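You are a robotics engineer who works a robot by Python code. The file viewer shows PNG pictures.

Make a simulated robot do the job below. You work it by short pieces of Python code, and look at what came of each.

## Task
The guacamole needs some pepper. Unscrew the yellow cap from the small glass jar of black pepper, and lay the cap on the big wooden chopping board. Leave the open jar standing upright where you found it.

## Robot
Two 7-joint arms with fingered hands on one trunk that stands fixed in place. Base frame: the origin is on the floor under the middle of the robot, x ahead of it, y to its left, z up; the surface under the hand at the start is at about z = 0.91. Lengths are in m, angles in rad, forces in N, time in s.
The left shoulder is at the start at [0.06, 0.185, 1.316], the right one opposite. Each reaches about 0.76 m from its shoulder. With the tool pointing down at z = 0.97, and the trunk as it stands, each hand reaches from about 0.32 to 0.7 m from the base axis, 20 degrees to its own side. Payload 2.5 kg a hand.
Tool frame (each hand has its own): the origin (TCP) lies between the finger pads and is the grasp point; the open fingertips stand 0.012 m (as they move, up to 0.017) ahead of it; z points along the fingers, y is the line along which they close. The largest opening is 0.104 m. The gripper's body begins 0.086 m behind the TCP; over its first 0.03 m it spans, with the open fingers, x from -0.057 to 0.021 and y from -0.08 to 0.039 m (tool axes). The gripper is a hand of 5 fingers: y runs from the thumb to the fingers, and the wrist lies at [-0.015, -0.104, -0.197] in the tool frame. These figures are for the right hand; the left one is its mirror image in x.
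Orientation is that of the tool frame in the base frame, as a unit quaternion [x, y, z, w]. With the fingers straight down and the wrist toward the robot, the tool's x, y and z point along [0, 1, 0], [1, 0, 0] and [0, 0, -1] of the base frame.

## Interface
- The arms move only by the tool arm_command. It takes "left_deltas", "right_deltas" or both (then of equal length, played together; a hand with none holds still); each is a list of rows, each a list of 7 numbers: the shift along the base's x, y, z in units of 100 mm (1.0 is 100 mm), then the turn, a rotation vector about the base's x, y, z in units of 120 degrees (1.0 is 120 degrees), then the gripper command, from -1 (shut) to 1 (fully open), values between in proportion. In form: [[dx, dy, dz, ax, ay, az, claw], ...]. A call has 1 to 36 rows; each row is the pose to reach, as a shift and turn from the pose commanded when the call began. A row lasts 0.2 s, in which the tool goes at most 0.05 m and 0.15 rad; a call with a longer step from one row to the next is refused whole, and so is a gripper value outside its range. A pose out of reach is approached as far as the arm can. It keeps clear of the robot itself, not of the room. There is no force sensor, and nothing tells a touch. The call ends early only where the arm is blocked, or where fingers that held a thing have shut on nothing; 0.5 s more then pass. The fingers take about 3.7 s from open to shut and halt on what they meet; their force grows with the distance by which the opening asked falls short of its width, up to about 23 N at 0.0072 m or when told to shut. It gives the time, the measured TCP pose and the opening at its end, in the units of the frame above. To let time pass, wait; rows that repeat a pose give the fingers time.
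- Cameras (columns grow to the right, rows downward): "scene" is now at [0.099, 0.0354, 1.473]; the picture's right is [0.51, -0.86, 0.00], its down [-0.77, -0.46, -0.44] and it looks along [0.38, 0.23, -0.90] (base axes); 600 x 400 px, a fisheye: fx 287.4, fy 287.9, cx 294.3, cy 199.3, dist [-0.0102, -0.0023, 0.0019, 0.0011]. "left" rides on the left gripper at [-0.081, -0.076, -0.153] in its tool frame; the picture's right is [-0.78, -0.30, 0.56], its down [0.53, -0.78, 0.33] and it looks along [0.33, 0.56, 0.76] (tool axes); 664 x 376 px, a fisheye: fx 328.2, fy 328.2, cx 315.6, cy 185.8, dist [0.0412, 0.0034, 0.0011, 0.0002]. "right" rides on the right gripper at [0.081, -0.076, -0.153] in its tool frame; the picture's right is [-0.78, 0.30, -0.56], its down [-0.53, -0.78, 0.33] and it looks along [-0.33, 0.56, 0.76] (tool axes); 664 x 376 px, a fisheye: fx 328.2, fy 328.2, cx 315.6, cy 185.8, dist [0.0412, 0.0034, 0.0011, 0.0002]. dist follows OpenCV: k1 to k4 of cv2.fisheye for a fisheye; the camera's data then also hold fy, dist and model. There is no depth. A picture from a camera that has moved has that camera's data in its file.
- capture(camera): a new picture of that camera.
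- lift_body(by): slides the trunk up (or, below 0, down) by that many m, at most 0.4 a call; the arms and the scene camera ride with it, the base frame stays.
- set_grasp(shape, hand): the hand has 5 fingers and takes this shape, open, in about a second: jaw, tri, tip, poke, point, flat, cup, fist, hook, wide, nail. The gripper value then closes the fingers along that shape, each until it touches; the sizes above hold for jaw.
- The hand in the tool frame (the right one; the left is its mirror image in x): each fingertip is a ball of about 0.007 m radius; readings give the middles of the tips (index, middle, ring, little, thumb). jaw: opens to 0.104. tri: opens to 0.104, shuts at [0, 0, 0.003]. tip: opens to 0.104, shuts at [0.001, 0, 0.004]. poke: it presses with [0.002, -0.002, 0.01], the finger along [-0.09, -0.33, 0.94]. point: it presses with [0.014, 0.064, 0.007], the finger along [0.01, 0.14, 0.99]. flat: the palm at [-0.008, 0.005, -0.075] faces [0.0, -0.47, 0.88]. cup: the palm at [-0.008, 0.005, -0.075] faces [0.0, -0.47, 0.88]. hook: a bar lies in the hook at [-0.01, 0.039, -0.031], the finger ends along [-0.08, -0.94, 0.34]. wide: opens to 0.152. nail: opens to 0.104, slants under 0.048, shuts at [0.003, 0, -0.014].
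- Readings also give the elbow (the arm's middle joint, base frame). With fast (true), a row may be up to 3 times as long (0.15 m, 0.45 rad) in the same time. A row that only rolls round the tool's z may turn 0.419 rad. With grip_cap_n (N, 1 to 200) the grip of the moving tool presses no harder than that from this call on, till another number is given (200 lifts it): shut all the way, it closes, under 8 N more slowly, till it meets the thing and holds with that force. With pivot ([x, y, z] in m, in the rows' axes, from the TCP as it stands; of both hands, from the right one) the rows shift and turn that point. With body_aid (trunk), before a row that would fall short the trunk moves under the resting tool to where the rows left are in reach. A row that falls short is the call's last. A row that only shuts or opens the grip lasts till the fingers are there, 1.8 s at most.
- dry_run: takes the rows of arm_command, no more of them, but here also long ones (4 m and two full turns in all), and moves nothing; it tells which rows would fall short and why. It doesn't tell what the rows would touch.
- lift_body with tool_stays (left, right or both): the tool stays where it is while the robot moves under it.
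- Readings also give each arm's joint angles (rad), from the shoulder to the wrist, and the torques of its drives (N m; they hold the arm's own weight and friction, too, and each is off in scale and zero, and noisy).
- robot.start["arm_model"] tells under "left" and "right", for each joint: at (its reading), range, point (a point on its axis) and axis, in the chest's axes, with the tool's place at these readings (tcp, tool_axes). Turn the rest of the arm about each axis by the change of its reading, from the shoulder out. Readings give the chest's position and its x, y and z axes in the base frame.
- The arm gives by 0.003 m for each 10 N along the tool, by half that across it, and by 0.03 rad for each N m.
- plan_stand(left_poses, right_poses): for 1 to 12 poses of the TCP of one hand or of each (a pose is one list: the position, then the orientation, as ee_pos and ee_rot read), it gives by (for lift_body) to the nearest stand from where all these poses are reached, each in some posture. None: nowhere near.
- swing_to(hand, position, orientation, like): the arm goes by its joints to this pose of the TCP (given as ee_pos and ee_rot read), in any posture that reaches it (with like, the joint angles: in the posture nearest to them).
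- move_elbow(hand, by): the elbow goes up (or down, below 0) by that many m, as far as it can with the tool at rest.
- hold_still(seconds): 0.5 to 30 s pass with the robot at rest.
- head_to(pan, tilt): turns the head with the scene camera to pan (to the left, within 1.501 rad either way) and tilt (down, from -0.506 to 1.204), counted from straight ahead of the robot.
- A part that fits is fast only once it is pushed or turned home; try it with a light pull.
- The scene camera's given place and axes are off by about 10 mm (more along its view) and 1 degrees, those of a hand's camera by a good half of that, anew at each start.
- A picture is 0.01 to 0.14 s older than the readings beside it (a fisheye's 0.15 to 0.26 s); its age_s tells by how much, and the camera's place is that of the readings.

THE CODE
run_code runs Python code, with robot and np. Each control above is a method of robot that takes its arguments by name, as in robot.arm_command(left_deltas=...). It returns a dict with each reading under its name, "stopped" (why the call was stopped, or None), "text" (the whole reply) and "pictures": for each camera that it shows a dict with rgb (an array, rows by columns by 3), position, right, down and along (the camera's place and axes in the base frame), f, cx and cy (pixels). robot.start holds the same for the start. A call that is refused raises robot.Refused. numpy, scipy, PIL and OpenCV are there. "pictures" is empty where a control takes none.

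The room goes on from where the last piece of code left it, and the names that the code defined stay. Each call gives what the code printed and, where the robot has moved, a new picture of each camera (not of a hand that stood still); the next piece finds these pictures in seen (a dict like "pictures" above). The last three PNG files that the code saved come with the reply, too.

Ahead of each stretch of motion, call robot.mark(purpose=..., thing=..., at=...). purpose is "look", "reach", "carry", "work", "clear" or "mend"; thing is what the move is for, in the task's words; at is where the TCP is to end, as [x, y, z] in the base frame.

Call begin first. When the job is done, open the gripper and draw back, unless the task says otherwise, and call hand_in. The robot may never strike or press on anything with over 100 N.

Request:
begin()

```text
The code runs in /workdir/runs/start0.
time: 0.0
left_ee_pos: [0.4651, 0.1995, 1.2126]
left_ee_rot: [0.707, 0.707, 0.0, 0.0]
left_gripper_width: 0.104
left_shape: jaw
left_fingertips: [[-0.0055, 0.0583, 0.0026], [0.0113, 0.0597, 0.0043], [0.0276, 0.0601, -0.0004], [0.0431, 0.0569, -0.0185], [0.0002, -0.0598, 0.0023]]
left_joint angles: [1.068, 0.78, -0.525, 2.014, 0.925, -1.883, 0.716]
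left_joint torques: [9.02, 1.39, 4.17, 1.24, -0.47, 0.63, 0.01]
left_elbow: [0.2436, 0.367, 1.2363]
right_ee_pos: [0.512, -0.1421, 1.2349]
right_ee_rot: [0.707, 0.707, 0.0, 0.0]
right_gripper_width: 0.1036
right_shape: jaw
right_fingertips: [[0.006, 0.0581, 0.0035], [-0.0103, 0.0589, 0.0042], [-0.0274, 0.059, -0.0003], [-0.0426, 0.0568, -0.0184], [-0.0004, -0.0588, 0.0029]]
right_joint angles: [1.728, 0.775, -1.354, 1.766, 1.208, -1.508, 0.965]
right_joint torques: [9.3, 0.25, 5.01, -0.06, -0.58, 0.47, 0.0]
right_elbow: [0.2605, -0.3581, 1.3503]
trunk travel left (down, up): [-0.711, 0.229]
chest position: [-0.0011, 0.0003, 1.316]
chest axes: [[1.0, 0.0, 0.0], [0.0, 1.0, 0.0], [0.0, 0.0, 1.0]]
head pan, tilt: [0.541, 1.114]
at 0 s; pictures: scene, right, left
```

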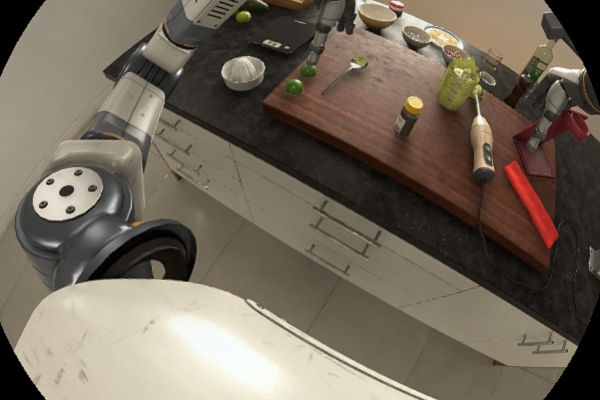

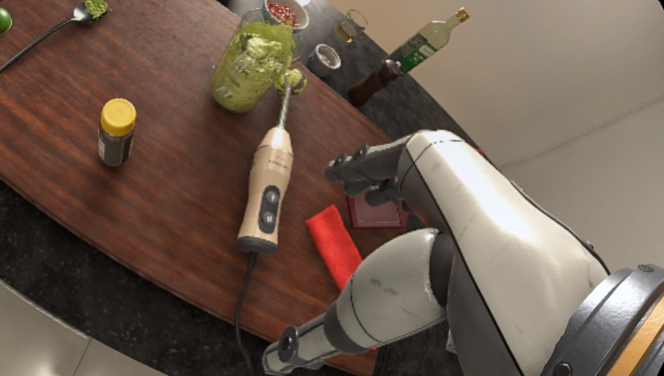

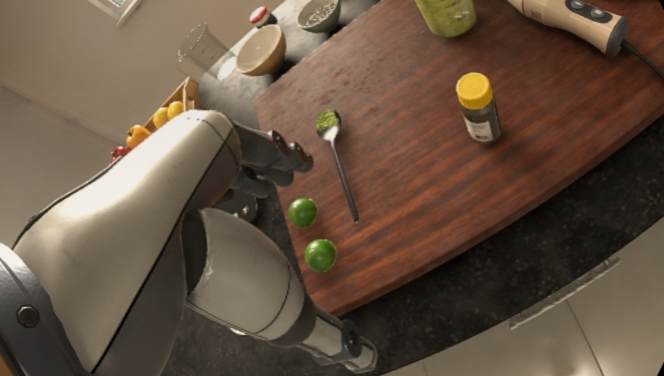

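```python
import numpy as np, cv2
from PIL import Image
s=robot.start
for k,v in s.items():
    if k not in('pictures','text'): print(k,v)
for c,p in s['pictures'].items():
    print(c,{k:v for k,v in p.items() if k!='rgb'})
    im=Image.fromarray(p['rgb']); im.resize((im.width*2,im.height*2),Image.LANCZOS).save(f'{c}0.png')
```

```text
stopped None
time 0.0
left_ee_pos [0.4651, 0.1995, 1.2126]
left_ee_rot [0.707, 0.707, 0.0, 0.0]
left_gripper_width 0.104
left_shape jaw
left_fingertips [[-0.0055, 0.0583, 0.0026], [0.0113, 0.0597, 0.0043], [0.0276, 0.0601, -0.0004], [0.0431, 0.0569, -0.0185], [0.0002, -0.0598, 0.0023]]
left_joint angles [1.068, 0.78, -0.525, 2.014, 0.925, -1.883, 0.716]
left_joint torques [9.02, 1.39, 4.17, 1.24, -0.47, 0.63, 0.01]
left_elbow [0.2436, 0.367, 1.2363]
right_ee_pos [0.512, -0.1421, 1.2349]
right_ee_rot [0.707, 0.707, 0.0, 0.0]
right_gripper_width 0.1036
right_shape jaw
right_fingertips [[0.006, 0.0581, 0.0035], [-0.0103, 0.0589, 0.0042], [-0.0274, 0.059, -0.0003], [-0.0426, 0.0568, -0.0184], [-0.0004, -0.0588, 0.0029]]
right_joint angles [1.728, 0.775, -1.354, 1.766, 1.208, -1.508, 0.965]
right_joint torques [9.3, 0.25, 5.01, -0.06, -0.58, 0.47, 0.0]
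right_elbow [0.2605, -0.3581, 1.3503]
trunk travel left (down, up) [-0.711, 0.229]
chest position [-0.0011, 0.0003, 1.316]
chest axes [[1.0, 0.0, 0.0], [0.0, 1.0, 0.0], [0.0, 0.0, 1.0]]
head pan, tilt [0.541, 1.114]
arm_model {'left': {'at': [1.06744, 0.77946, -0.52604, 2.01394, 0.9252, -1.88356, 0.71576], 'range': [[-1.15192, 2.96706], [-0.40143, 2.56563], [-2.56563, 2.56563], [0.03491, 2.51327], [-2.86234, 2.86234], [-2.00713, 2.00713], [-3.00197, 3.00197]], 'point': [[0.06, 0.1262, 0.0], [0.06, 0.185, 0.0], [0.1105, 0.2419, -0.0278], [0.2428, 0.3676, -0.0809], [0.2926, 0.3253, -0.0257], [0.3614, 0.215, 0.0942], [0.3945, 0.215, 0.0502]], 'axis': [[0.0, -1.0, 0.0], [0.4824, 0.0, 0.876], [-0.6231, -0.7028, 0.3431], [0.2903, -0.6152, -0.733], [-0.389, 0.624, -0.6777], [-0.5238, -0.755, -0.3945], [-0.6014, -0.0003, 0.7989]], 'slides': [False, False, False, False, False, False, False], 'tcp': [0.4657, 0.2001, -0.1031], 'tool_axes': [[-0.0006, 1.0, -0.0001], [1.0, 0.0006, -0.0005], [-0.0005, -0.0001, -1.0]]}, 'right': {'at': [1.7284, 0.7744, -1.3542, 1.76645, 1.20812, -1.50796, 0.96569], 'range': [[-1.15192, 2.96706], [-0.40143, 2.56563], [-2.56563, 2.56563], [0.03491, 2.51327], [-2.86234, 2.86234], [-2.00713, 2.00713], [-3.00197, 3.00197]], 'point': [[0.06, -0.1262, 0.0], [0.06, -0.185, 0.0], [0.1172, -0.2416, 0.0091], [0.2634, -0.3598, 0.0367], [0.3206, -0.3025, 0.0644], [0.4075, -0.1574, 0.1159], [0.4406, -0.1574, 0.072]], 'axis': [[0.0, -1.0, 0.0], [0.157, 0.0, -0.9876], [0.706, -0.6992, 0.1123], [-0.3018, -0.1536, 0.9409], [0.4912, 0.8208, 0.2916], [0.6569, -0.5688, 0.4949], [0.6018, 0.0, -0.7987]], 'slides': [False, False, False, False, False, False, False], 'tcp': [0.5119, -0.1424, -0.0813], 'tool_axes': [[0.0, 1.0, 0.0001], [1.0, 0.0, -0.0001], [-0.0001, 0.0001, -1.0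]]}}
scene {'position': array([0.099 , 0.0354, 1.473 ]), 'right': array([ 0.5144, -0.8576,  0.    ]), 'down': array([-0.7695, -0.4616, -0.4414]), 'along': array([ 0.3785,  0.227 , -0.8973]), 'f': 287.4, 'cx': 294.3, 'cy': 199.3, 'fy': 287.9, 'dist': array([-0.0102, -0.0023,  0.0019,  0.0011]), 'model': 'fisheye', 'age_s': 0.22}
right {'position': array([ 0.4369, -0.061 ,  1.3879]), 'right': array([ 0.2965, -0.7763,  0.5563]), 'down': array([-0.7771, -0.5348, -0.332 ]), 'along': array([ 0.5552, -0.3339, -0.7618]), 'f': 328.2, 'cx': 315.6, 'cy': 185.8, 'fy': 328.2, 'dist': array([0.0412, 0.0034, 0.0011, 0.0002]), 'model': 'fisheye', 'age_s': 0.204}
left {'position': array([0.389 , 0.1196, 1.3662]), 'right': array([-0.2954, -0.7761, -0.5572]), 'down': array([-0.7772,  0.5343, -0.3322]), 'along': array([ 0.5556,  0.335 , -0.761 ]), 'f': 328.2, 'cx': 315.6, 'cy': 185.8, 'fy': 328.2, 'dist': array([0.0412, 0.0034, 0.0011, 0.0002]), 'model': 'fisheye', 'age_s': 0.231}
at 0 s; pictures: scene0.png, right0.png, left0.png
```

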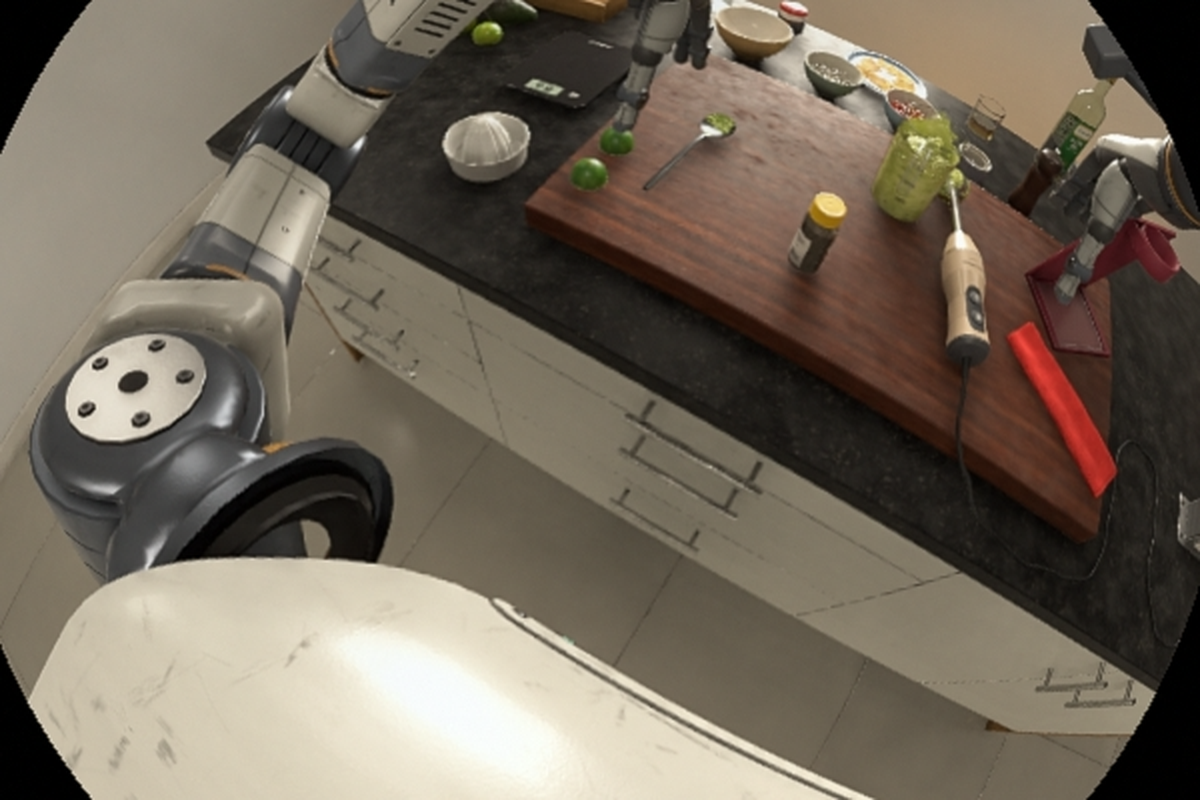

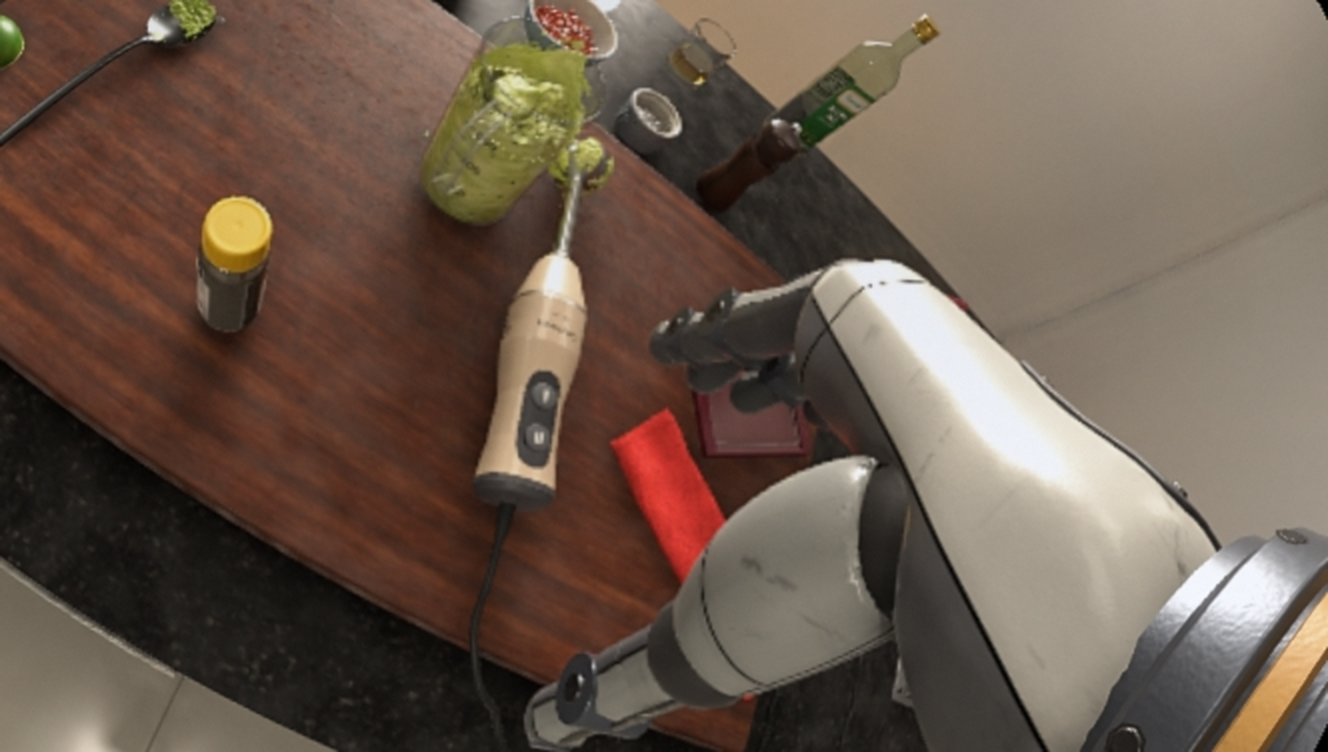

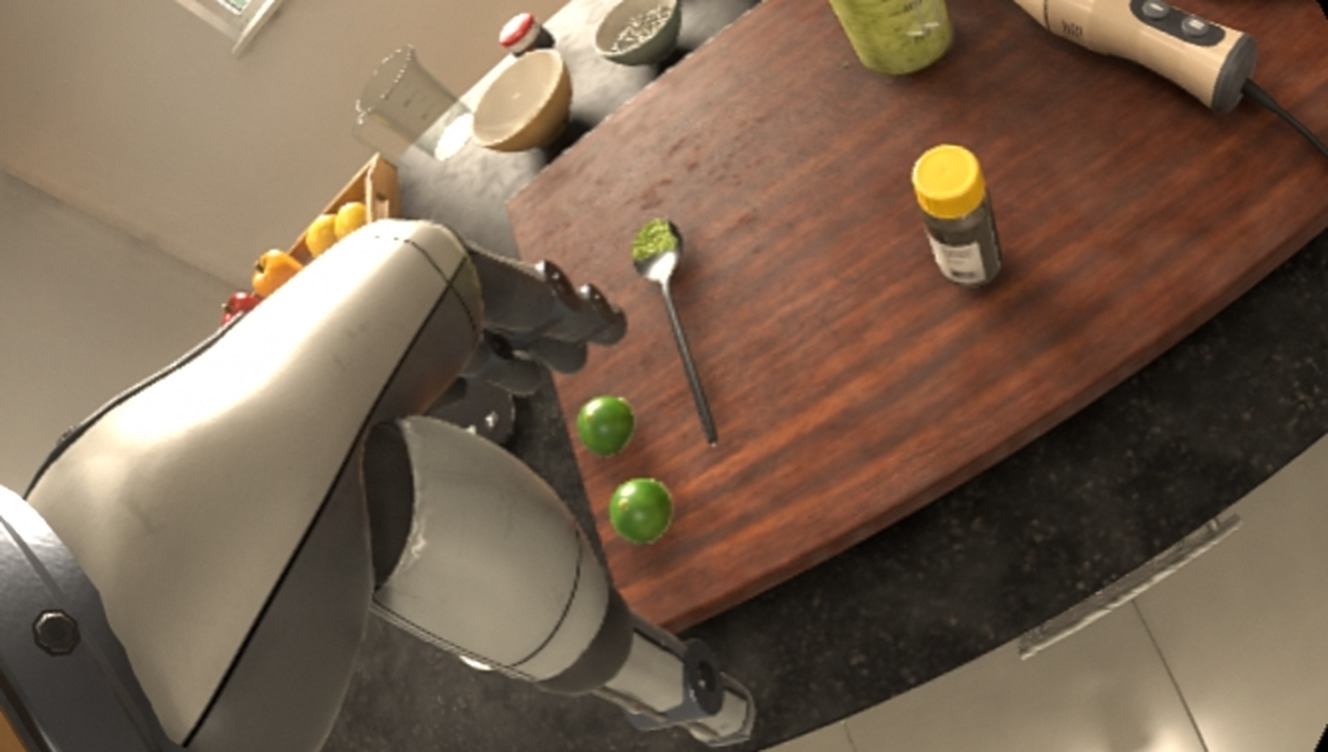

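```python
from scipy.spatial.transform import Rotation as R
from PIL import ImageDraw
def KD(p):
    return np.array([[p['f'],0,p['cx']],[0,p.get('fy',p['f']),p['cy']],[0,0,1.]]), np.array(p['dist'],float).reshape(4,1)
def Rc(p):
    M=np.stack([p['right'],p['down'],p['along']],1); u,_,vt=np.linalg.svd(M); return u@vt
def ray(p,u,v):
    K,D=KD(p)
    x=(u-K[0,2])/K[0,0]; y=(v-K[1,2])/K[1,1]
    td=np.hypot(x,y); t=td; k=D.ravel()
    for _ in range(20):
        f=t*(1+k[0]*t**2+k[1]*t**4+k[2]*t**6+k[3]*t**8)-td
        df=1+3*k[0]*t**2+5*k[1]*t**4+7*k[2]*t**6+9*k[3]*t**8
        t-=f/df
    d=np.array([x/td*np.sin(t),y/td*np.sin(t),np.cos(t)]) if td>1e-9 else np.array([0,0,1.])
    return np.array(p['position'],float), Rc(p)@d
def proj(p,P):
    K,D=KD(p); k=D.ravel()
    P=np.atleast_2d(np.array(P,float)); q=(P-np.array(p['position']))@Rc(p)
    r=np.hypot(q[:,0],q[:,1]); t=np.arctan2(r,q[:,2])
    td=t*(1+k[0]*t**2+k[1]*t**4+k[2]*t**6+k[3]*t**8)
    r=np.maximum(r,1e-12)
    return np.stack([K[0,0]*td*q[:,0]/r+K[0,2],K[1,1]*td*q[:,1]/r+K[1,2]],1)
def tri(rays):
    A=np.zeros((3,3));b=np.zeros(3)
    for o,d in rays:
        M=np.eye(3)-np.outer(d,d);A+=M;b+=M@o
    X=np.linalg.solve(A,b)
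    return X,[np.linalg.norm(np.cross(X-o,d)) for o,d in rays]
def onz(p,u,v,z):
    o,d=ray(p,u,v); return o+d*(z-o[2])/d[2]
def crop(p,u0,v0,u1,v1,sc,name=None,pts=None,grid=10):
    im=Image.fromarray(p['rgb']).crop((u0,v0,u1,v1)).resize(((u1-u0)*sc,(v1-v0)*sc),Image.BICUBIC)
    d=ImageDraw.Draw(im)
    if grid:
        for u in range((u0//grid+1)*grid,u1,grid):
            x=(u+.5-u0)*sc; d.line([(x,0),(x,8)],fill='cyan'); d.text((x+2,8),str(u),fill='cyan')
        for v in range((v0//grid+1)*grid,v1,grid):
            y=(v+.5-v0)*sc; d.line([(0,y),(8,y)],fill='cyan'); d.text((10,y-5),str(v),fill='cyan')
    if pts is not None:
        for u,v in pts:
            x=(u+.5-u0)*sc;y=(v+.5-v0)*sc; d.ellipse([x-1.2,y-1.2,x+1.2,y+1.2],fill='magenta')
    if name: im.save(name)
    return im
P0=s['pictures']
crop(P0['scene'],375,85,445,150,12,'a.png')
crop(P0['right'],75,88,165,178,10,'b.png')
crop(P0['left'],435,62,525,152,10,'c.png')
```

```text
at 0 s; pictures: a.png, b.png, c.png
```

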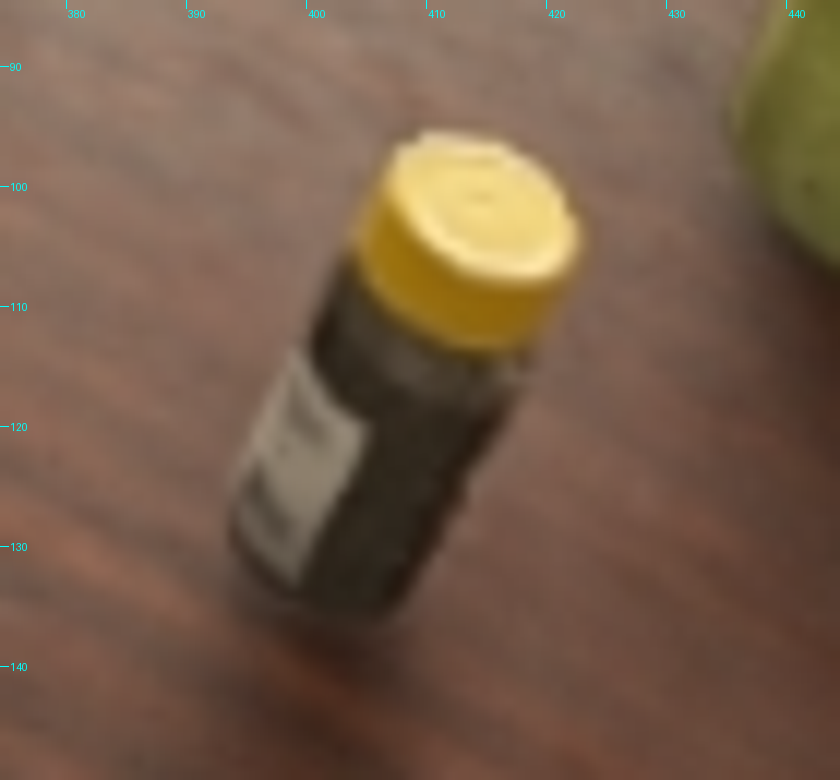

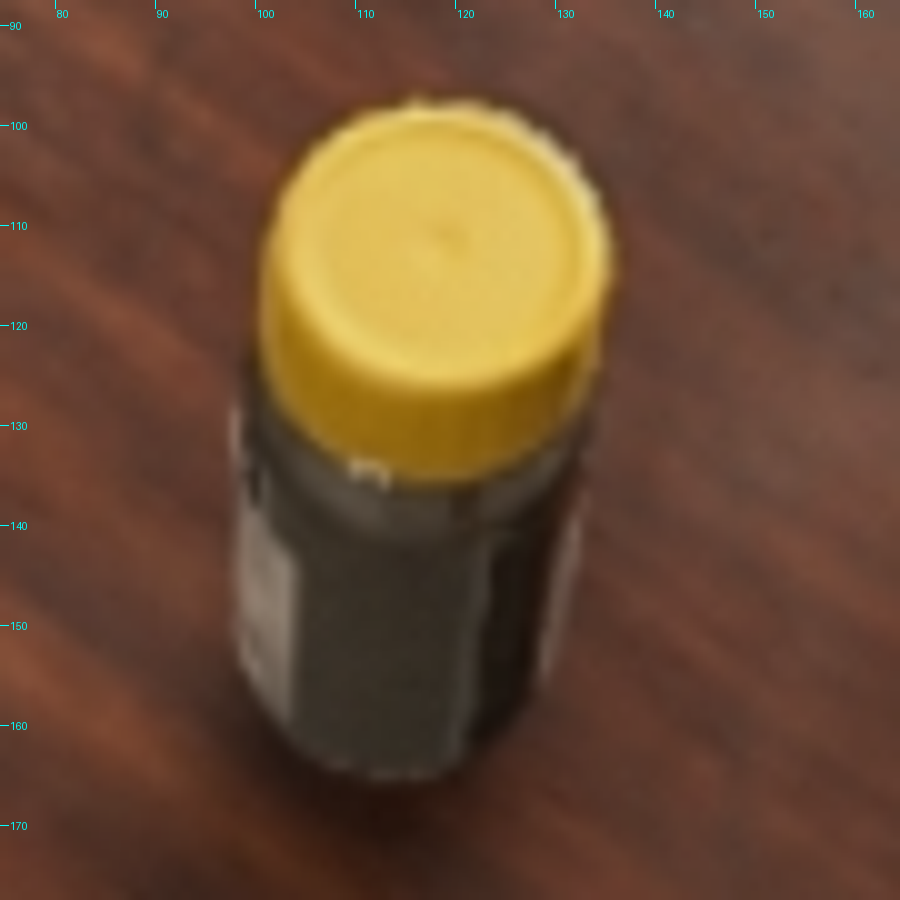

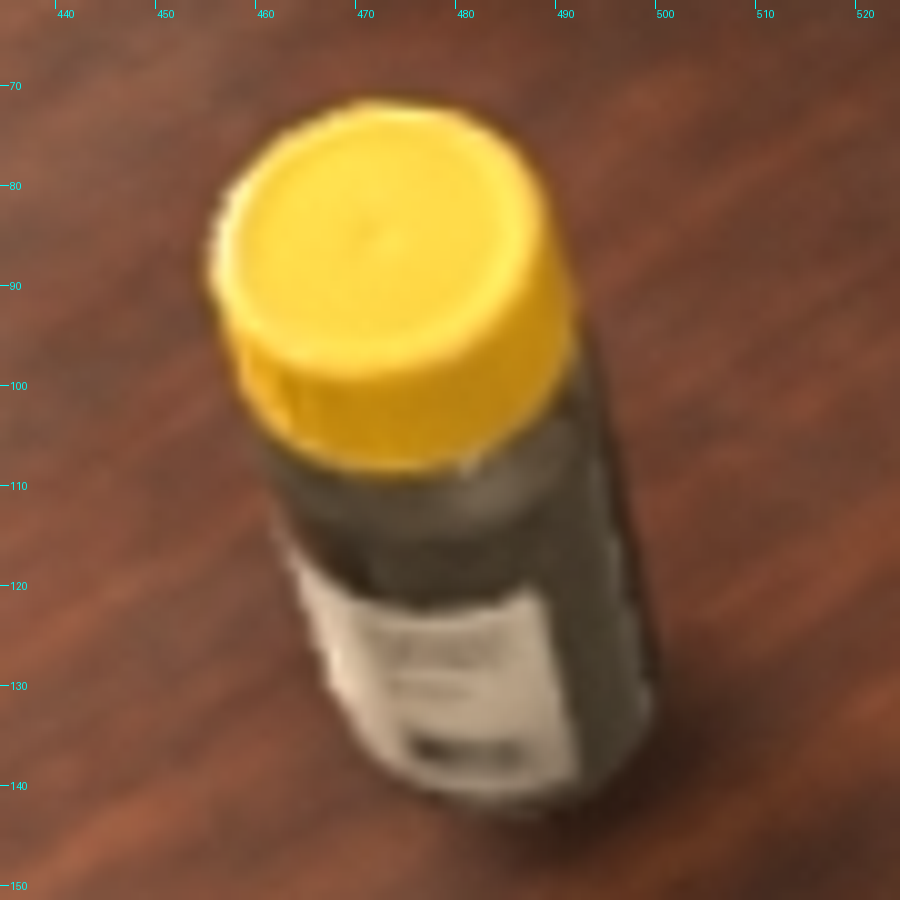

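```python
S,Rr,L=P0['scene'],P0['right'],P0['left']
top=[ray(S,414.6,101.5),ray(Rr,118.5,112.2),ray(L,472.2,85.2)]
print('top',tri(top)); print(tri(top[1:]),tri(top[:2]),tri(top[::2]))
# other marks
print('spoon end',tri([ray(S,322.5,94),ray(L,356.5,221)]))
print('lime1',tri([ray(S,294.5,87),ray(L,320,255)]))
print('lime2',tri([ray(S,308.5,70.5),ray(L,302.5,212.5)]))
print('spoon guac',tri([ray(S,359,62),ray(L,327,119),ray(Rr,95,7)]))
print('button1',tri([ray(S,487,148),ray(L,577,3.5),ray(Rr,271,197.5)]))
print('button2',tri([ray(S,488,159),ray(L,596.5,12),ray(Rr,268,218.5)]))
print('speck',tri([ray(L,422.5,32),ray(Rr,213,66)]))
print('corner far-left',tri([ray(L,253,102),ray(S,348,25)]))
```

```text
top (array([0.60076683, 0.03810404, 1.06940742]), [np.float64(0.0017728187896159096), np.float64(0.002076489671719644), np.float64(0.0024979472645817883)])
(array([0.60146672, 0.03905121, 1.06773557]), [np.float64(0.0020598431983652283), np.float64(0.0020598431983651325)]) (array([0.60131648, 0.03759418, 1.07070987]), [np.float64(0.0014314851796801175), np.float64(0.0014314851796802114)]) (array([0.59848792, 0.03785562, 1.07045074]), [np.float64(0.0018501581087183368), np.float64(0.00185015810871832)])
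spoon end (array([0.57285828, 0.24285172, 0.99951108]), [np.float64(0.0015757559514070101), np.float64(0.0015757559514069691)])
lime1 (array([0.55544907, 0.30878505, 1.0036767 ]), [np.float64(0.00017296930127989947), np.float64(0.00017296930127981452)])
lime2 (array([0.62203883, 0.3081544 , 1.01189214]), [np.float64(0.0008395259771416282), np.float64(0.0008395259771416817)])
spoon guac (array([0.77599285, 0.22666824, 0.97941338]), [np.float64(0.0013731818227442436), np.float64(0.0028560464847436373), np.float64(0.00153353177532232)])
button1 (array([ 0.64794321, -0.17219474,  1.01614752]), [np.float64(0.0026367608232341117), np.float64(0.00118556158864568), np.float64(0.0037008446833440545)])
button2 (array([ 0.62112924, -0.1823187 ,  1.0115839 ]), [np.float64(0.003009927343734844), np.float64(0.0020962963918743434), np.float64(0.004161409374566925)])
speck (array([0.82344651, 0.00779615, 0.96751225]), [np.float64(0.002938260210663026), np.float64(0.002938260210662919)])
corner far-left (array([0.80859989, 0.29206688, 1.07399135]), [np.float64(0.006184120536279569), np.float64(0.006184120536279352)])
at 0 s; pictures: none, as the robot has not moved
```

```python
def circ(c,r,z,n=60):
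    a=np.linspace(0,2*np.pi,n,endpoint=False); return np.stack([c[0]+r*np.cos(a),c[1]+r*np.sin(a),np.full(n,z)],1)
zt=1.069
for p,uv,box,sc,nm in [(S,(414.6,101.5),(375,85,445,150),12,'a.png'),(Rr,(118.5,112.2),(75,88,165,178),10,'b.png'),(L,(472.2,85.2),(435,62,525,152),10,'c.png')]:
    c=onz(p,*uv,zt); print(c)
    pts=np.vstack([proj(p,circ(c,0.0185,zt)),proj(p,circ(c,0.0185,zt-0.02)),proj(p,circ(c,0.021,0.965))])
    crop(p,*box,sc,nm,pts)
```

```text
[0.60214581 0.03641939 1.069     ]
[0.60304684 0.03951102 1.069     ]
[0.59814648 0.03914933 1.069     ]
at 0 s; pictures: a.png, b.png, c.png
```

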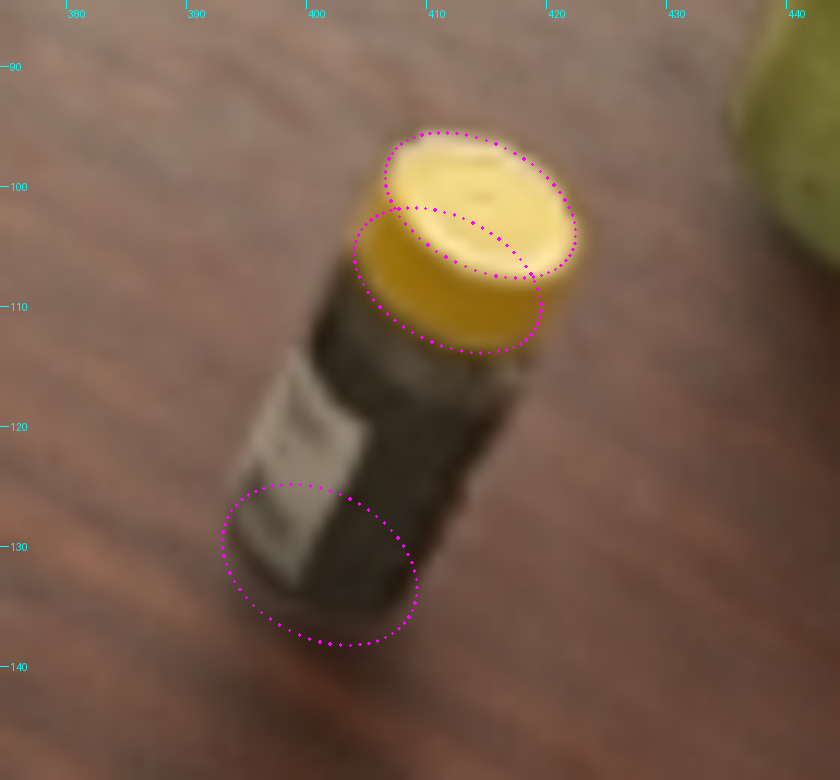

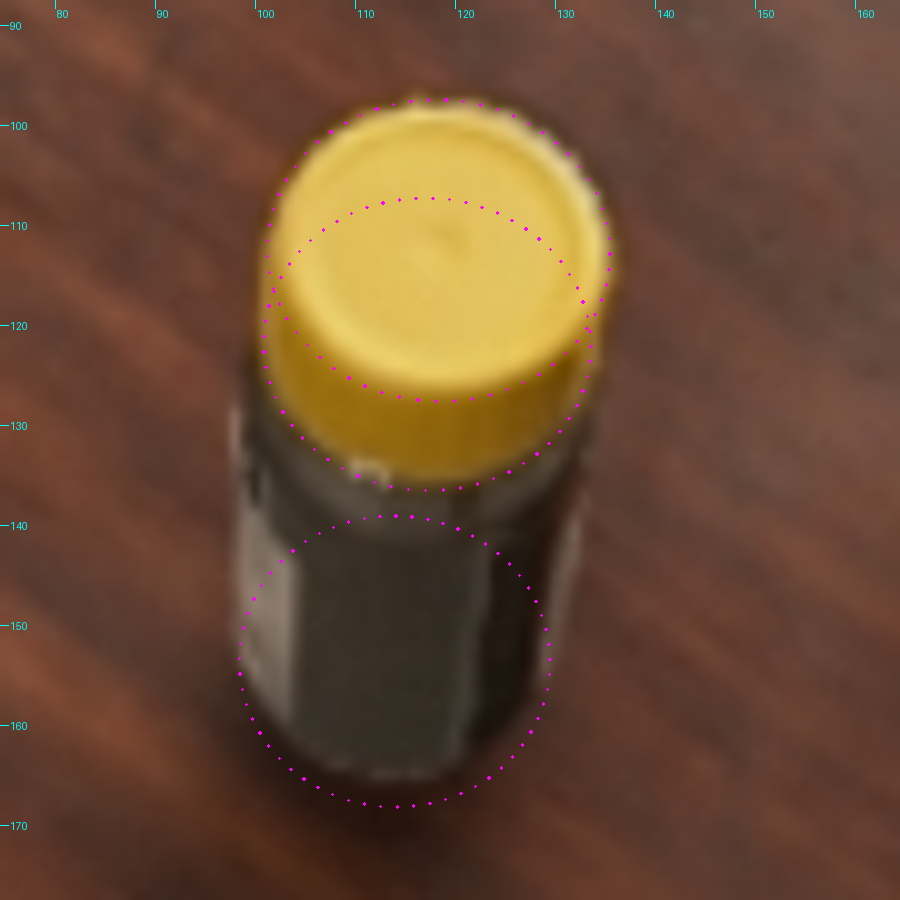

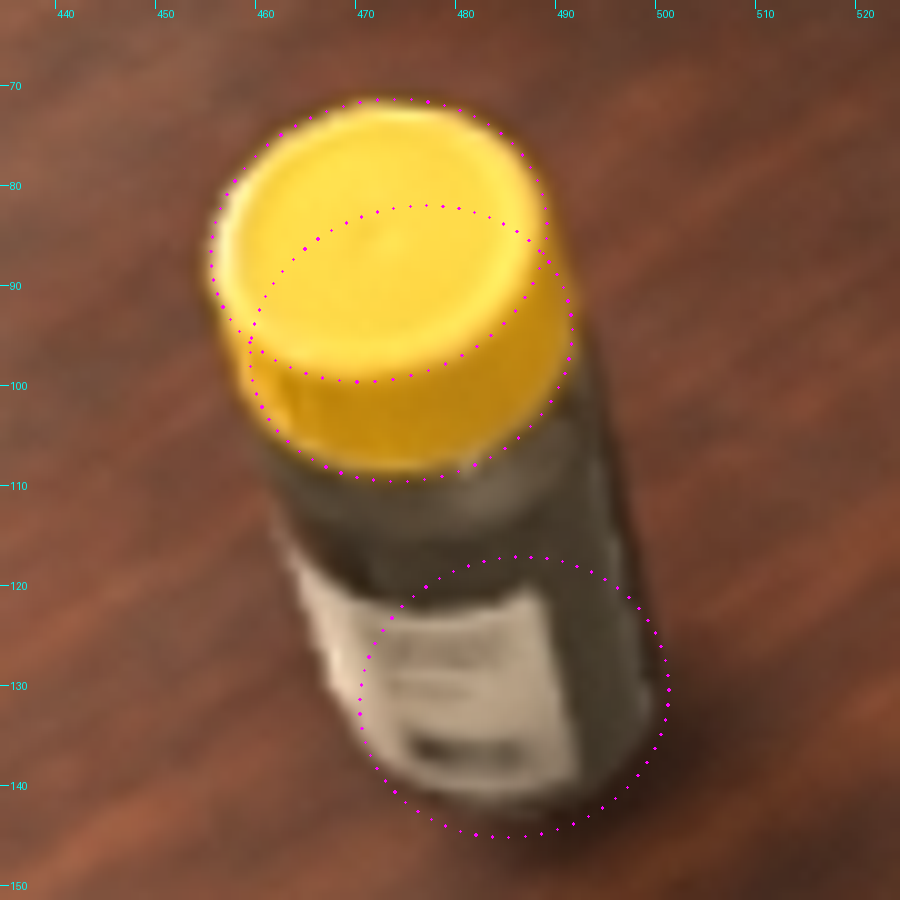

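```python
from scipy.optimize import least_squares
AM=s['arm_model']
def fk(side,q,chest=(-0.0011,0.0003,1.316)):
    m=AM[side]; Rm=np.eye(3); t=np.zeros(3); pts=[]
    for i in range(7):
        a=np.array(m['axis'][i]);a/=np.linalg.norm(a); p=np.array(m['point'][i])
        pts.append(Rm@p+t+chest)
        Ri=R.from_rotvec(a*(q[i]-m['at'][i])).as_matrix()
        t=t+Rm@(p-Ri@p); Rm=Rm@Ri
    return Rm@np.array(m['tcp'])+t+chest, Rm@np.array(m['tool_axes']).T, np.array(pts)
def ik(side,pos,Rt,q0,cz=1.316,w=0.003):
    rg=np.array(AM[side]['range']); ch=np.array([-0.0011,0.0003,cz])
    def f(q):
        p,M,_=fk(side,q,ch); return np.r_[p-pos,0.2*R.from_matrix(M@Rt.T).as_rotvec(),w*(q-q0)]
    r=least_squares(f,np.clip(q0,rg[:,0]+.03,rg[:,1]-.03),bounds=(rg[:,0]+.02,rg[:,1]-.02))
    return r.x,np.linalg.norm(r.fun[:3]),np.linalg.norm(r.fun[3:6])/0.2
R0=np.array([[0,1,0],[1,0,0],[0,0,-1.]]).T
def Rz(d): return R.from_euler('z',d,degrees=True).as_matrix()
def Rside(az,th,side='left'):
    a=np.radians(az);t=np.radians(th)
    z=np.array([np.cos(a)*np.cos(t),np.sin(a)*np.cos(t),-np.sin(t)])
    y=np.array([-np.sin(a),np.cos(a),0])*(1 if side=='left' else -1)
    return np.stack([np.cross(y,z),y,z],1)
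np.set_printoptions(precision=4,suppress=True,linewidth=160)
J=np.array([0.601,0.0385])
for cz in (1.316,1.25):
  print('cz',cz)
  for side in('right','left'):
    for sg in (1,-1):
        q=np.array(s[side+'_joint angles'])
        for psi in range(0,sg*106,sg*15):
            q,e,er=ik(side,np.r_[J,1.063],Rz(psi)@R0,q,cz)
            if e>0.003: break
            print(side,psi,q.round(2),round(e,4),round(er,3),fk(side,q,np.array([0,0,cz]))[2][3].round(3))
  for az in(-45,-60,-75,-90,-105):
    for th in (15,25):
        q,e,er=ik('left',np.r_[J,1.023],Rside(az,th),np.array(s['left_joint angles']),cz)
        print('hold',az,th,q.round(2),round(e,4),round(er,3),fk('left',q,np.array([0,0,cz]))[2][3].round(3))
```

```text
cz 1.316
right 0 [ 1.44  0.03 -1.56  0.97  0.9  -1.15  1.08] 0.0001 0.0 [ 0.328 -0.174  1.281]
right 15 [ 1.43  0.11 -1.53  1.    1.   -1.01  0.77] 0.0 0.0 [ 0.328 -0.194  1.278]
right 30 [ 1.4   0.14 -1.47  0.96  1.17 -0.92  0.37] 0.0 0.0 [ 0.327 -0.202  1.273]
right 45 [ 1.37  0.12 -1.36  0.83  1.37 -0.93 -0.12] 0.0001 0.0 [ 0.326 -0.197  1.266]
right 60 [ 1.37  0.01 -1.23  0.55  1.55 -1.03 -0.65] 0.0001 0.001 [ 0.326 -0.169  1.268]
right 0 [ 1.44  0.03 -1.56  0.97  0.9  -1.15  1.08] 0.0001 0.0 [ 0.328 -0.174  1.281]
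right -15 [ 1.45 -0.08 -1.58  0.84  0.86 -1.28  1.31] 0.0 0.0 [ 0.326 -0.144  1.283]
right -30 [ 1.45 -0.24 -1.58  0.59  0.84 -1.37  1.45] 0.0 0.0 [ 0.315 -0.101  1.284]
left 0 [ 1.09  0.18 -0.93  1.2   0.47 -1.36  0.75] 0.0001 0.0 [0.304 0.218 1.202]
left 15 [ 1.11  0.1  -0.94  1.13  0.33 -1.49  1.  ] 0.0 0.0 [0.307 0.195 1.206]
left 30 [ 1.14 -0.   -0.95  1.    0.24 -1.59  1.22] 0.0 0.0 [0.311 0.168 1.215]
left 45 [ 1.21 -0.13 -0.94  0.77  0.18 -1.65  1.42] 0.0 0.0 [0.313 0.134 1.233]
left 60 [ 1.38 -0.36 -0.92  0.23  0.18 -1.56  1.6 ] 0.0006 0.003 [0.305 0.076 1.28 ]
left 0 [ 1.09  0.18 -0.93  1.2   0.47 -1.36  0.75] 0.0001 0.0 [0.304 0.218 1.202]
left -15 [ 1.09  0.23 -0.9   1.19  0.63 -1.25  0.45] 0.0 0.0 [0.301 0.232 1.203]
left -30 [ 1.1   0.25 -0.87  1.13  0.83 -1.18  0.1 ] 0.0 0.0 [0.302 0.238 1.207]
left -45 [ 1.13  0.23 -0.82  0.98  1.02 -1.18 -0.3 ] 0.0 0.0 [0.307 0.232 1.214]
left -60 [ 1.2   0.16 -0.76  0.75  1.18 -1.24 -0.72] 0.0001 0.0 [0.316 0.214 1.231]
left -75 [ 1.39 -0.02 -0.69  0.2   1.28 -1.3  -1.26] 0.0012 0.007 [0.328 0.168 1.282]
hold -45 15 [ 0.2  -0.36  0.12  1.43  0.29 -0.3   0.73] 0.0001 0.001 [0.131 0.093 1.071]
hold -45 25 [ 0.23 -0.25 -0.05  1.5  -0.18 -0.52  1.25] 0.0001 0.001 [0.139 0.117 1.066]
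hold -60 15 [ 0.3   0.06 -0.19  1.35  0.77 -0.34  0.74] 0.0001 0.001 [0.157 0.197 1.064]
hold -60 25 [ 0.32  0.05 -0.2   1.44  0.4  -0.55  0.99] 0.0001 0.001 [0.164 0.194 1.066]
hold -75 15 [ 0.43  0.08 -0.07  1.14  1.32 -0.65  0.12] 0.0001 0.001 [0.191 0.205 1.08 ]
hold -75 25 [ 0.47  0.22 -0.3   1.26  1.06 -0.59  0.51] 0.0001 0.001 [0.197 0.237 1.088]
hold -90 15 [ 0.68  0.08  0.04  0.73  1.46 -0.98 -0.21] 0.0002 0.001 [0.245 0.209 1.119]
hold -90 25 [ 0.65  0.15 -0.13  0.92  1.33 -0.91 -0.  ] 0.0002 0.001 [0.238 0.222 1.115]
hold -105 15 [ 1.01  0.11  0.04  0.17  1.5  -1.18 -0.51] 0.0123 0.067 [0.298 0.216 1.19 ]
hold -105 25 [ 1.05  0.11 -0.04  0.19  1.42 -1.14 -0.49] 0.0044 0.023 [0.303 0.214 1.199]
cz 1.25
right 0 [ 1.56  0.04 -1.51  1.    0.99 -1.25  1.03] 0.0001 0.0 [ 0.331 -0.177  1.249]
right 15 [ 1.54  0.12 -1.47  1.03  1.08 -1.13  0.73] 0.0 0.0 [ 0.33  -0.196  1.244]
right 30 [ 1.51  0.15 -1.41  0.99  1.23 -1.06  0.35] 0.0 0.0 [ 0.33  -0.205  1.237]
right 45 [ 1.48  0.12 -1.31  0.86  1.39 -1.06 -0.09] 0.0 0.0 [ 0.33  -0.199  1.231]
right 60 [ 1.48  0.03 -1.2   0.6   1.55 -1.14 -0.57] 0.0001 0.001 [ 0.33  -0.174  1.233]
right 0 [ 1.56  0.04 -1.51  1.    0.99 -1.25  1.03] 0.0001 0.0 [ 0.331 -0.177  1.249]
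right -15 [ 1.58 -0.07 -1.54  0.88  0.95 -1.38  1.25] 0.0 0.0 [ 0.328 -0.147  1.253]
right -30 [ 1.59 -0.22 -1.55  0.64  0.93 -1.48  1.4 ] 0.0 0.0 [ 0.319 -0.106  1.254]
left 0 [ 1.22  0.17 -0.89  1.22  0.54 -1.5   0.72] 0.0001 0.0 [0.316 0.216 1.168]
left 15 [ 1.24  0.1  -0.92  1.16  0.41 -1.61  0.97] 0.0 0.0 [0.319 0.195 1.173]
left 30 [ 1.28 -0.   -0.93  1.02  0.32 -1.71  1.18] 0.0 0.0 [0.322 0.169 1.183]
left 45 [ 1.34 -0.12 -0.93  0.8   0.26 -1.77  1.37] 0.0 0.0 [0.322 0.136 1.201]
left 60 [ 1.48 -0.32 -0.92  0.34  0.24 -1.71  1.54] 0.0002 0.001 [0.312 0.086 1.239]
left 0 [ 1.22  0.17 -0.89  1.22  0.54 -1.5   0.72] 0.0001 0.0 [0.316 0.216 1.168]
left -15 [ 1.21  0.22 -0.86  1.22  0.69 -1.4   0.44] 0.0 0.0 [0.314 0.23  1.167]
left -30 [ 1.21  0.24 -0.81  1.15  0.86 -1.33  0.11] 0.0 0.0 [0.313 0.235 1.169]
left -45 [ 1.24  0.22 -0.77  1.01  1.03 -1.32 -0.26] 0.0 0.0 [0.317 0.231 1.177]
left -60 [ 1.3   0.16 -0.72  0.78  1.17 -1.37 -0.65] 0.0001 0.0 [0.323 0.215 1.194]
left -75 [ 1.48  0.01 -0.67  0.29  1.25 -1.43 -1.14] 0.0004 0.002 [0.33  0.175 1.241]
hold -45 15 [ 0.22 -0.32  0.01  1.64 -0.01 -0.52  1.1 ] 0.0001 0.001 [0.136 0.1   1.005]
hold -45 25 [ 0.35  0.03 -0.36  1.68 -0.23 -0.83  1.67] 0.0001 0.001 [0.17  0.187 1.003]
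hold -60 15 [ 0.32  0.02 -0.13  1.57  0.52 -0.57  0.97] 0.0001 0.001 [0.163 0.189 1.   ]
hold -60 25 [ 0.39  0.11 -0.24  1.62  0.32 -0.75  1.19] 0.0001 0.001 [0.18  0.209 1.009]
hold -75 15 [ 0.46  0.18 -0.18  1.38  1.12 -0.66  0.54] 0.0001 0.001 [0.195 0.231 1.02 ]
hold -75 25 [ 0.52  0.25 -0.29  1.45  0.89 -0.74  0.78] 0.0 0.0 [0.207 0.247 1.031]
hold -90 15 [ 0.65  0.14 -0.05  1.04  1.38 -0.99  0.13] 0.0001 0.001 [0.237 0.222 1.049]
hold -90 25 [ 0.67  0.22 -0.19  1.15  1.25 -0.96  0.29] 0.0001 0.001 [0.24  0.239 1.055]
hold -105 15 [ 1.04  0.13  0.    0.32  1.48 -1.26 -0.31] 0.0009 0.005 [0.301 0.22  1.132]
hold -105 25 [ 0.95  0.16 -0.12  0.63  1.39 -1.22 -0.14] 0.0003 0.001 [0.289 0.225 1.111]
at 0 s; pictures: none, as the robot has not moved
```

```python
robot.mark(purpose="look",thing="small glass jar of black pepper",at=list(s['right_ee_pos']))
r=robot.head_to(pan=0.05,tilt=0.66)
print(r['text'])
S1=r['pictures']['scene'] if 'scene' in r['pictures'] else robot.capture(camera='scene')['pictures']['scene']
print({k:v for k,v in S1.items() if k!='rgb'})
crop(S1,0,0,600,400,2,'a.png',grid=50)
crop(S1,270,175,350,255,11,'b.png')
```

```text
time: 1.3
left_ee_pos: [0.465, 0.1994, 1.2126]
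left_ee_rot: [0.707, 0.707, 0.0, 0.0]
left_gripper_width: 0.104
left_shape: jaw
left_fingertips: [[-0.0055, 0.0583, 0.0026], [0.0113, 0.0597, 0.0043], [0.0276, 0.0601, -0.0004], [0.0431, 0.0569, -0.0185], [0.0002, -0.0598, 0.0023]]
left_joint angles: [1.068, 0.78, -0.525, 2.014, 0.925, -1.883, 0.716]
left_joint torques: [9.17, 1.42, 4.08, 1.17, -0.48, 0.62, 0.0]
left_elbow: [0.2436, 0.367, 1.2363]
right_ee_pos: [0.512, -0.1421, 1.2349]
right_ee_rot: [0.707, 0.707, 0.0, 0.0]
right_gripper_width: 0.1036
right_shape: jaw
right_fingertips: [[0.006, 0.0581, 0.0035], [-0.0103, 0.0589, 0.0042], [-0.0274, 0.059, -0.0003], [-0.0426, 0.0568, -0.0184], [-0.0004, -0.0588, 0.0029]]
right_joint angles: [1.728, 0.775, -1.354, 1.766, 1.208, -1.508, 0.965]
right_joint torques: [9.89, -0.54, 5.33, -0.53, -0.58, 0.45, 0.06]
right_elbow: [0.2605, -0.3581, 1.3503]
trunk travel left (down, up): [-0.711, 0.229]
chest position: [-0.0011, 0.0003, 1.316]
chest axes: [[1.0, 0.0, 0.0], [0.0, 1.0, 0.0], [0.0, 0.0, 1.0]]
head pan, tilt: [0.052, 0.661]
{'position': array([0.1381, 0.0051, 1.5114]), 'right': array([ 0.0523, -0.9986,  0.    ]), 'down': array([-0.614 , -0.0321, -0.7886]), 'along': array([ 0.7876,  0.0412, -0.6149]), 'f': 287.4, 'cx': 294.3, 'cy': 199.3, 'fy': 287.9, 'dist': array([-0.0102, -0.0023,  0.0019,  0.0011]), 'model': 'fisheye', 'age_s': 0.223}
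at 1 s; pictures: scene, a.png, b.png
```

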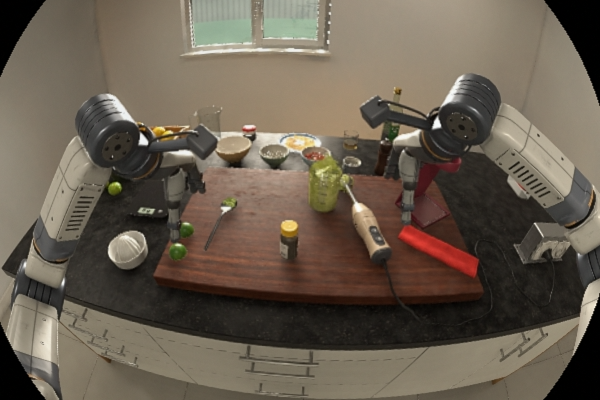

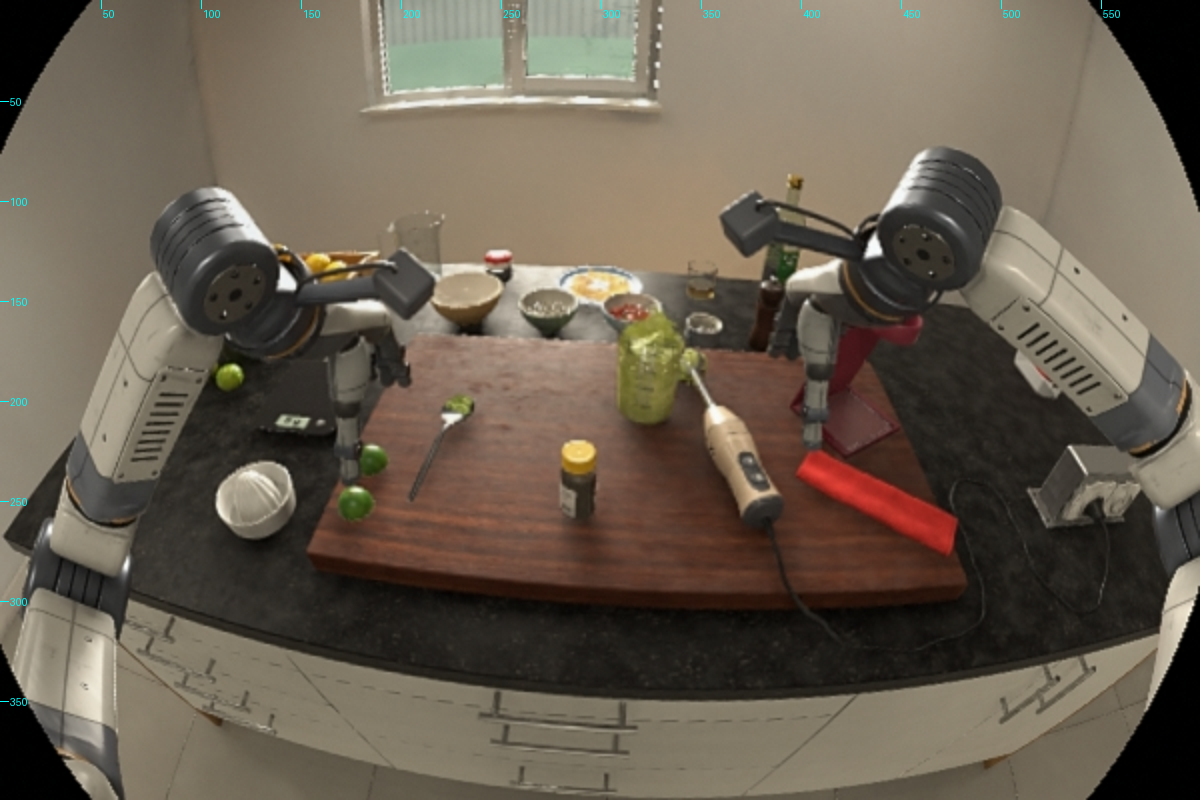

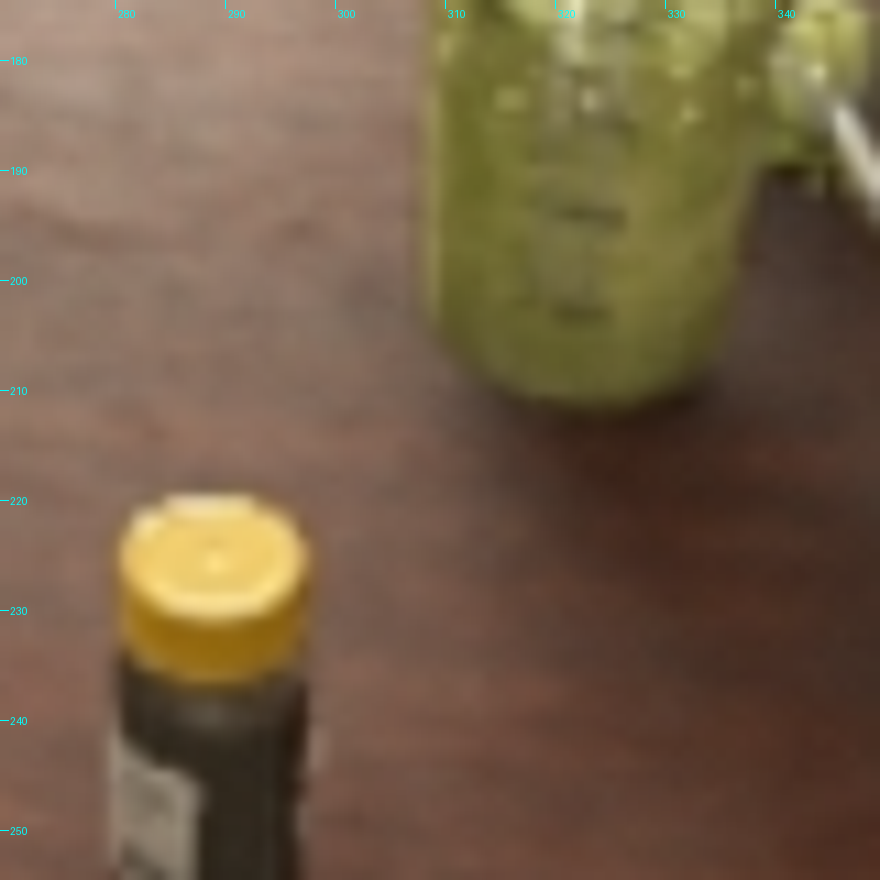

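```python
def Rt(r,side): return R.from_quat(r[side+'_ee_rot']).as_matrix()
def tips(r,side): return np.array(r[side+'_fingertips'])@Rt(r,side).T+np.array(r[side+'_ee_pos'])
def ballpts(p,C,rad=0.007,n=24):
    out=[]
    for c in np.atleast_2d(C):
        d=c-p['position'];d/=np.linalg.norm(d);a=np.cross(d,[0.3,0.5,0.8]);a/=np.linalg.norm(a);b=np.cross(d,a)
        t=np.linspace(0,2*np.pi,n,endpoint=False)
        out.append(proj(p,c+rad*(np.outer(np.cos(t),a)+np.outer(np.sin(t),b))))
    return np.vstack(out)
def plan(p,z,x0=0.35,x1=1.0,y0=-0.5,y1=0.5,res=0.001):
    xs=np.arange(x1,x0,-res);ys=np.arange(y1,y0,-res);X,Y=np.meshgrid(xs,ys,indexing='ij')
    uv=proj(p,np.stack([X.ravel(),Y.ravel(),np.full(X.size,z)],1)).astype(np.float32)
    return cv2.remap(p['rgb'],uv[:,0].reshape(X.shape),uv[:,1].reshape(X.shape),cv2.INTER_CUBIC)
print(onz(S1,288.9,225.2,1.069))
ims=[crop(S1,150,160,230,260,6,None,ballpts(S1,tips(r,'left'))),crop(S1,365,140,445,240,6,None,ballpts(S1,tips(r,'right')))]
Image.fromarray(np.hstack([np.array(i) for i in ims])).save('a.png')
ims=[crop(L,220,110,400,376,3,None,ballpts(L,tips(s,'left')),20),crop(Rr,240,110,420,376,3,None,ballpts(Rr,tips(s,'right')),20)]
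Image.fromarray(np.hstack([np.array(i) for i in ims])).save('b.png')
im=Image.fromarray(plan(S1,0.97));d=ImageDraw.Draw(im)
for x in np.arange(0.4,1.0,0.1): d.line([(0,(1-x)*1000),(1000,(1-x)*1000)],fill=(0,255,255),width=1); d.text((2,(1-x)*1000),f'{x:.1f}')
for y in np.arange(-0.4,0.5,0.1): d.line([((0.5-y)*1000,0),((0.5-y)*1000,650)],fill=(0,255,255),width=1); d.text(((0.5-y)*1000,2),f'{y:.1f}')
im.save('c.png')
```

```text
[0.6096 0.0419 1.069 ]
at 1 s; pictures: a.png, b.png, c.png
```

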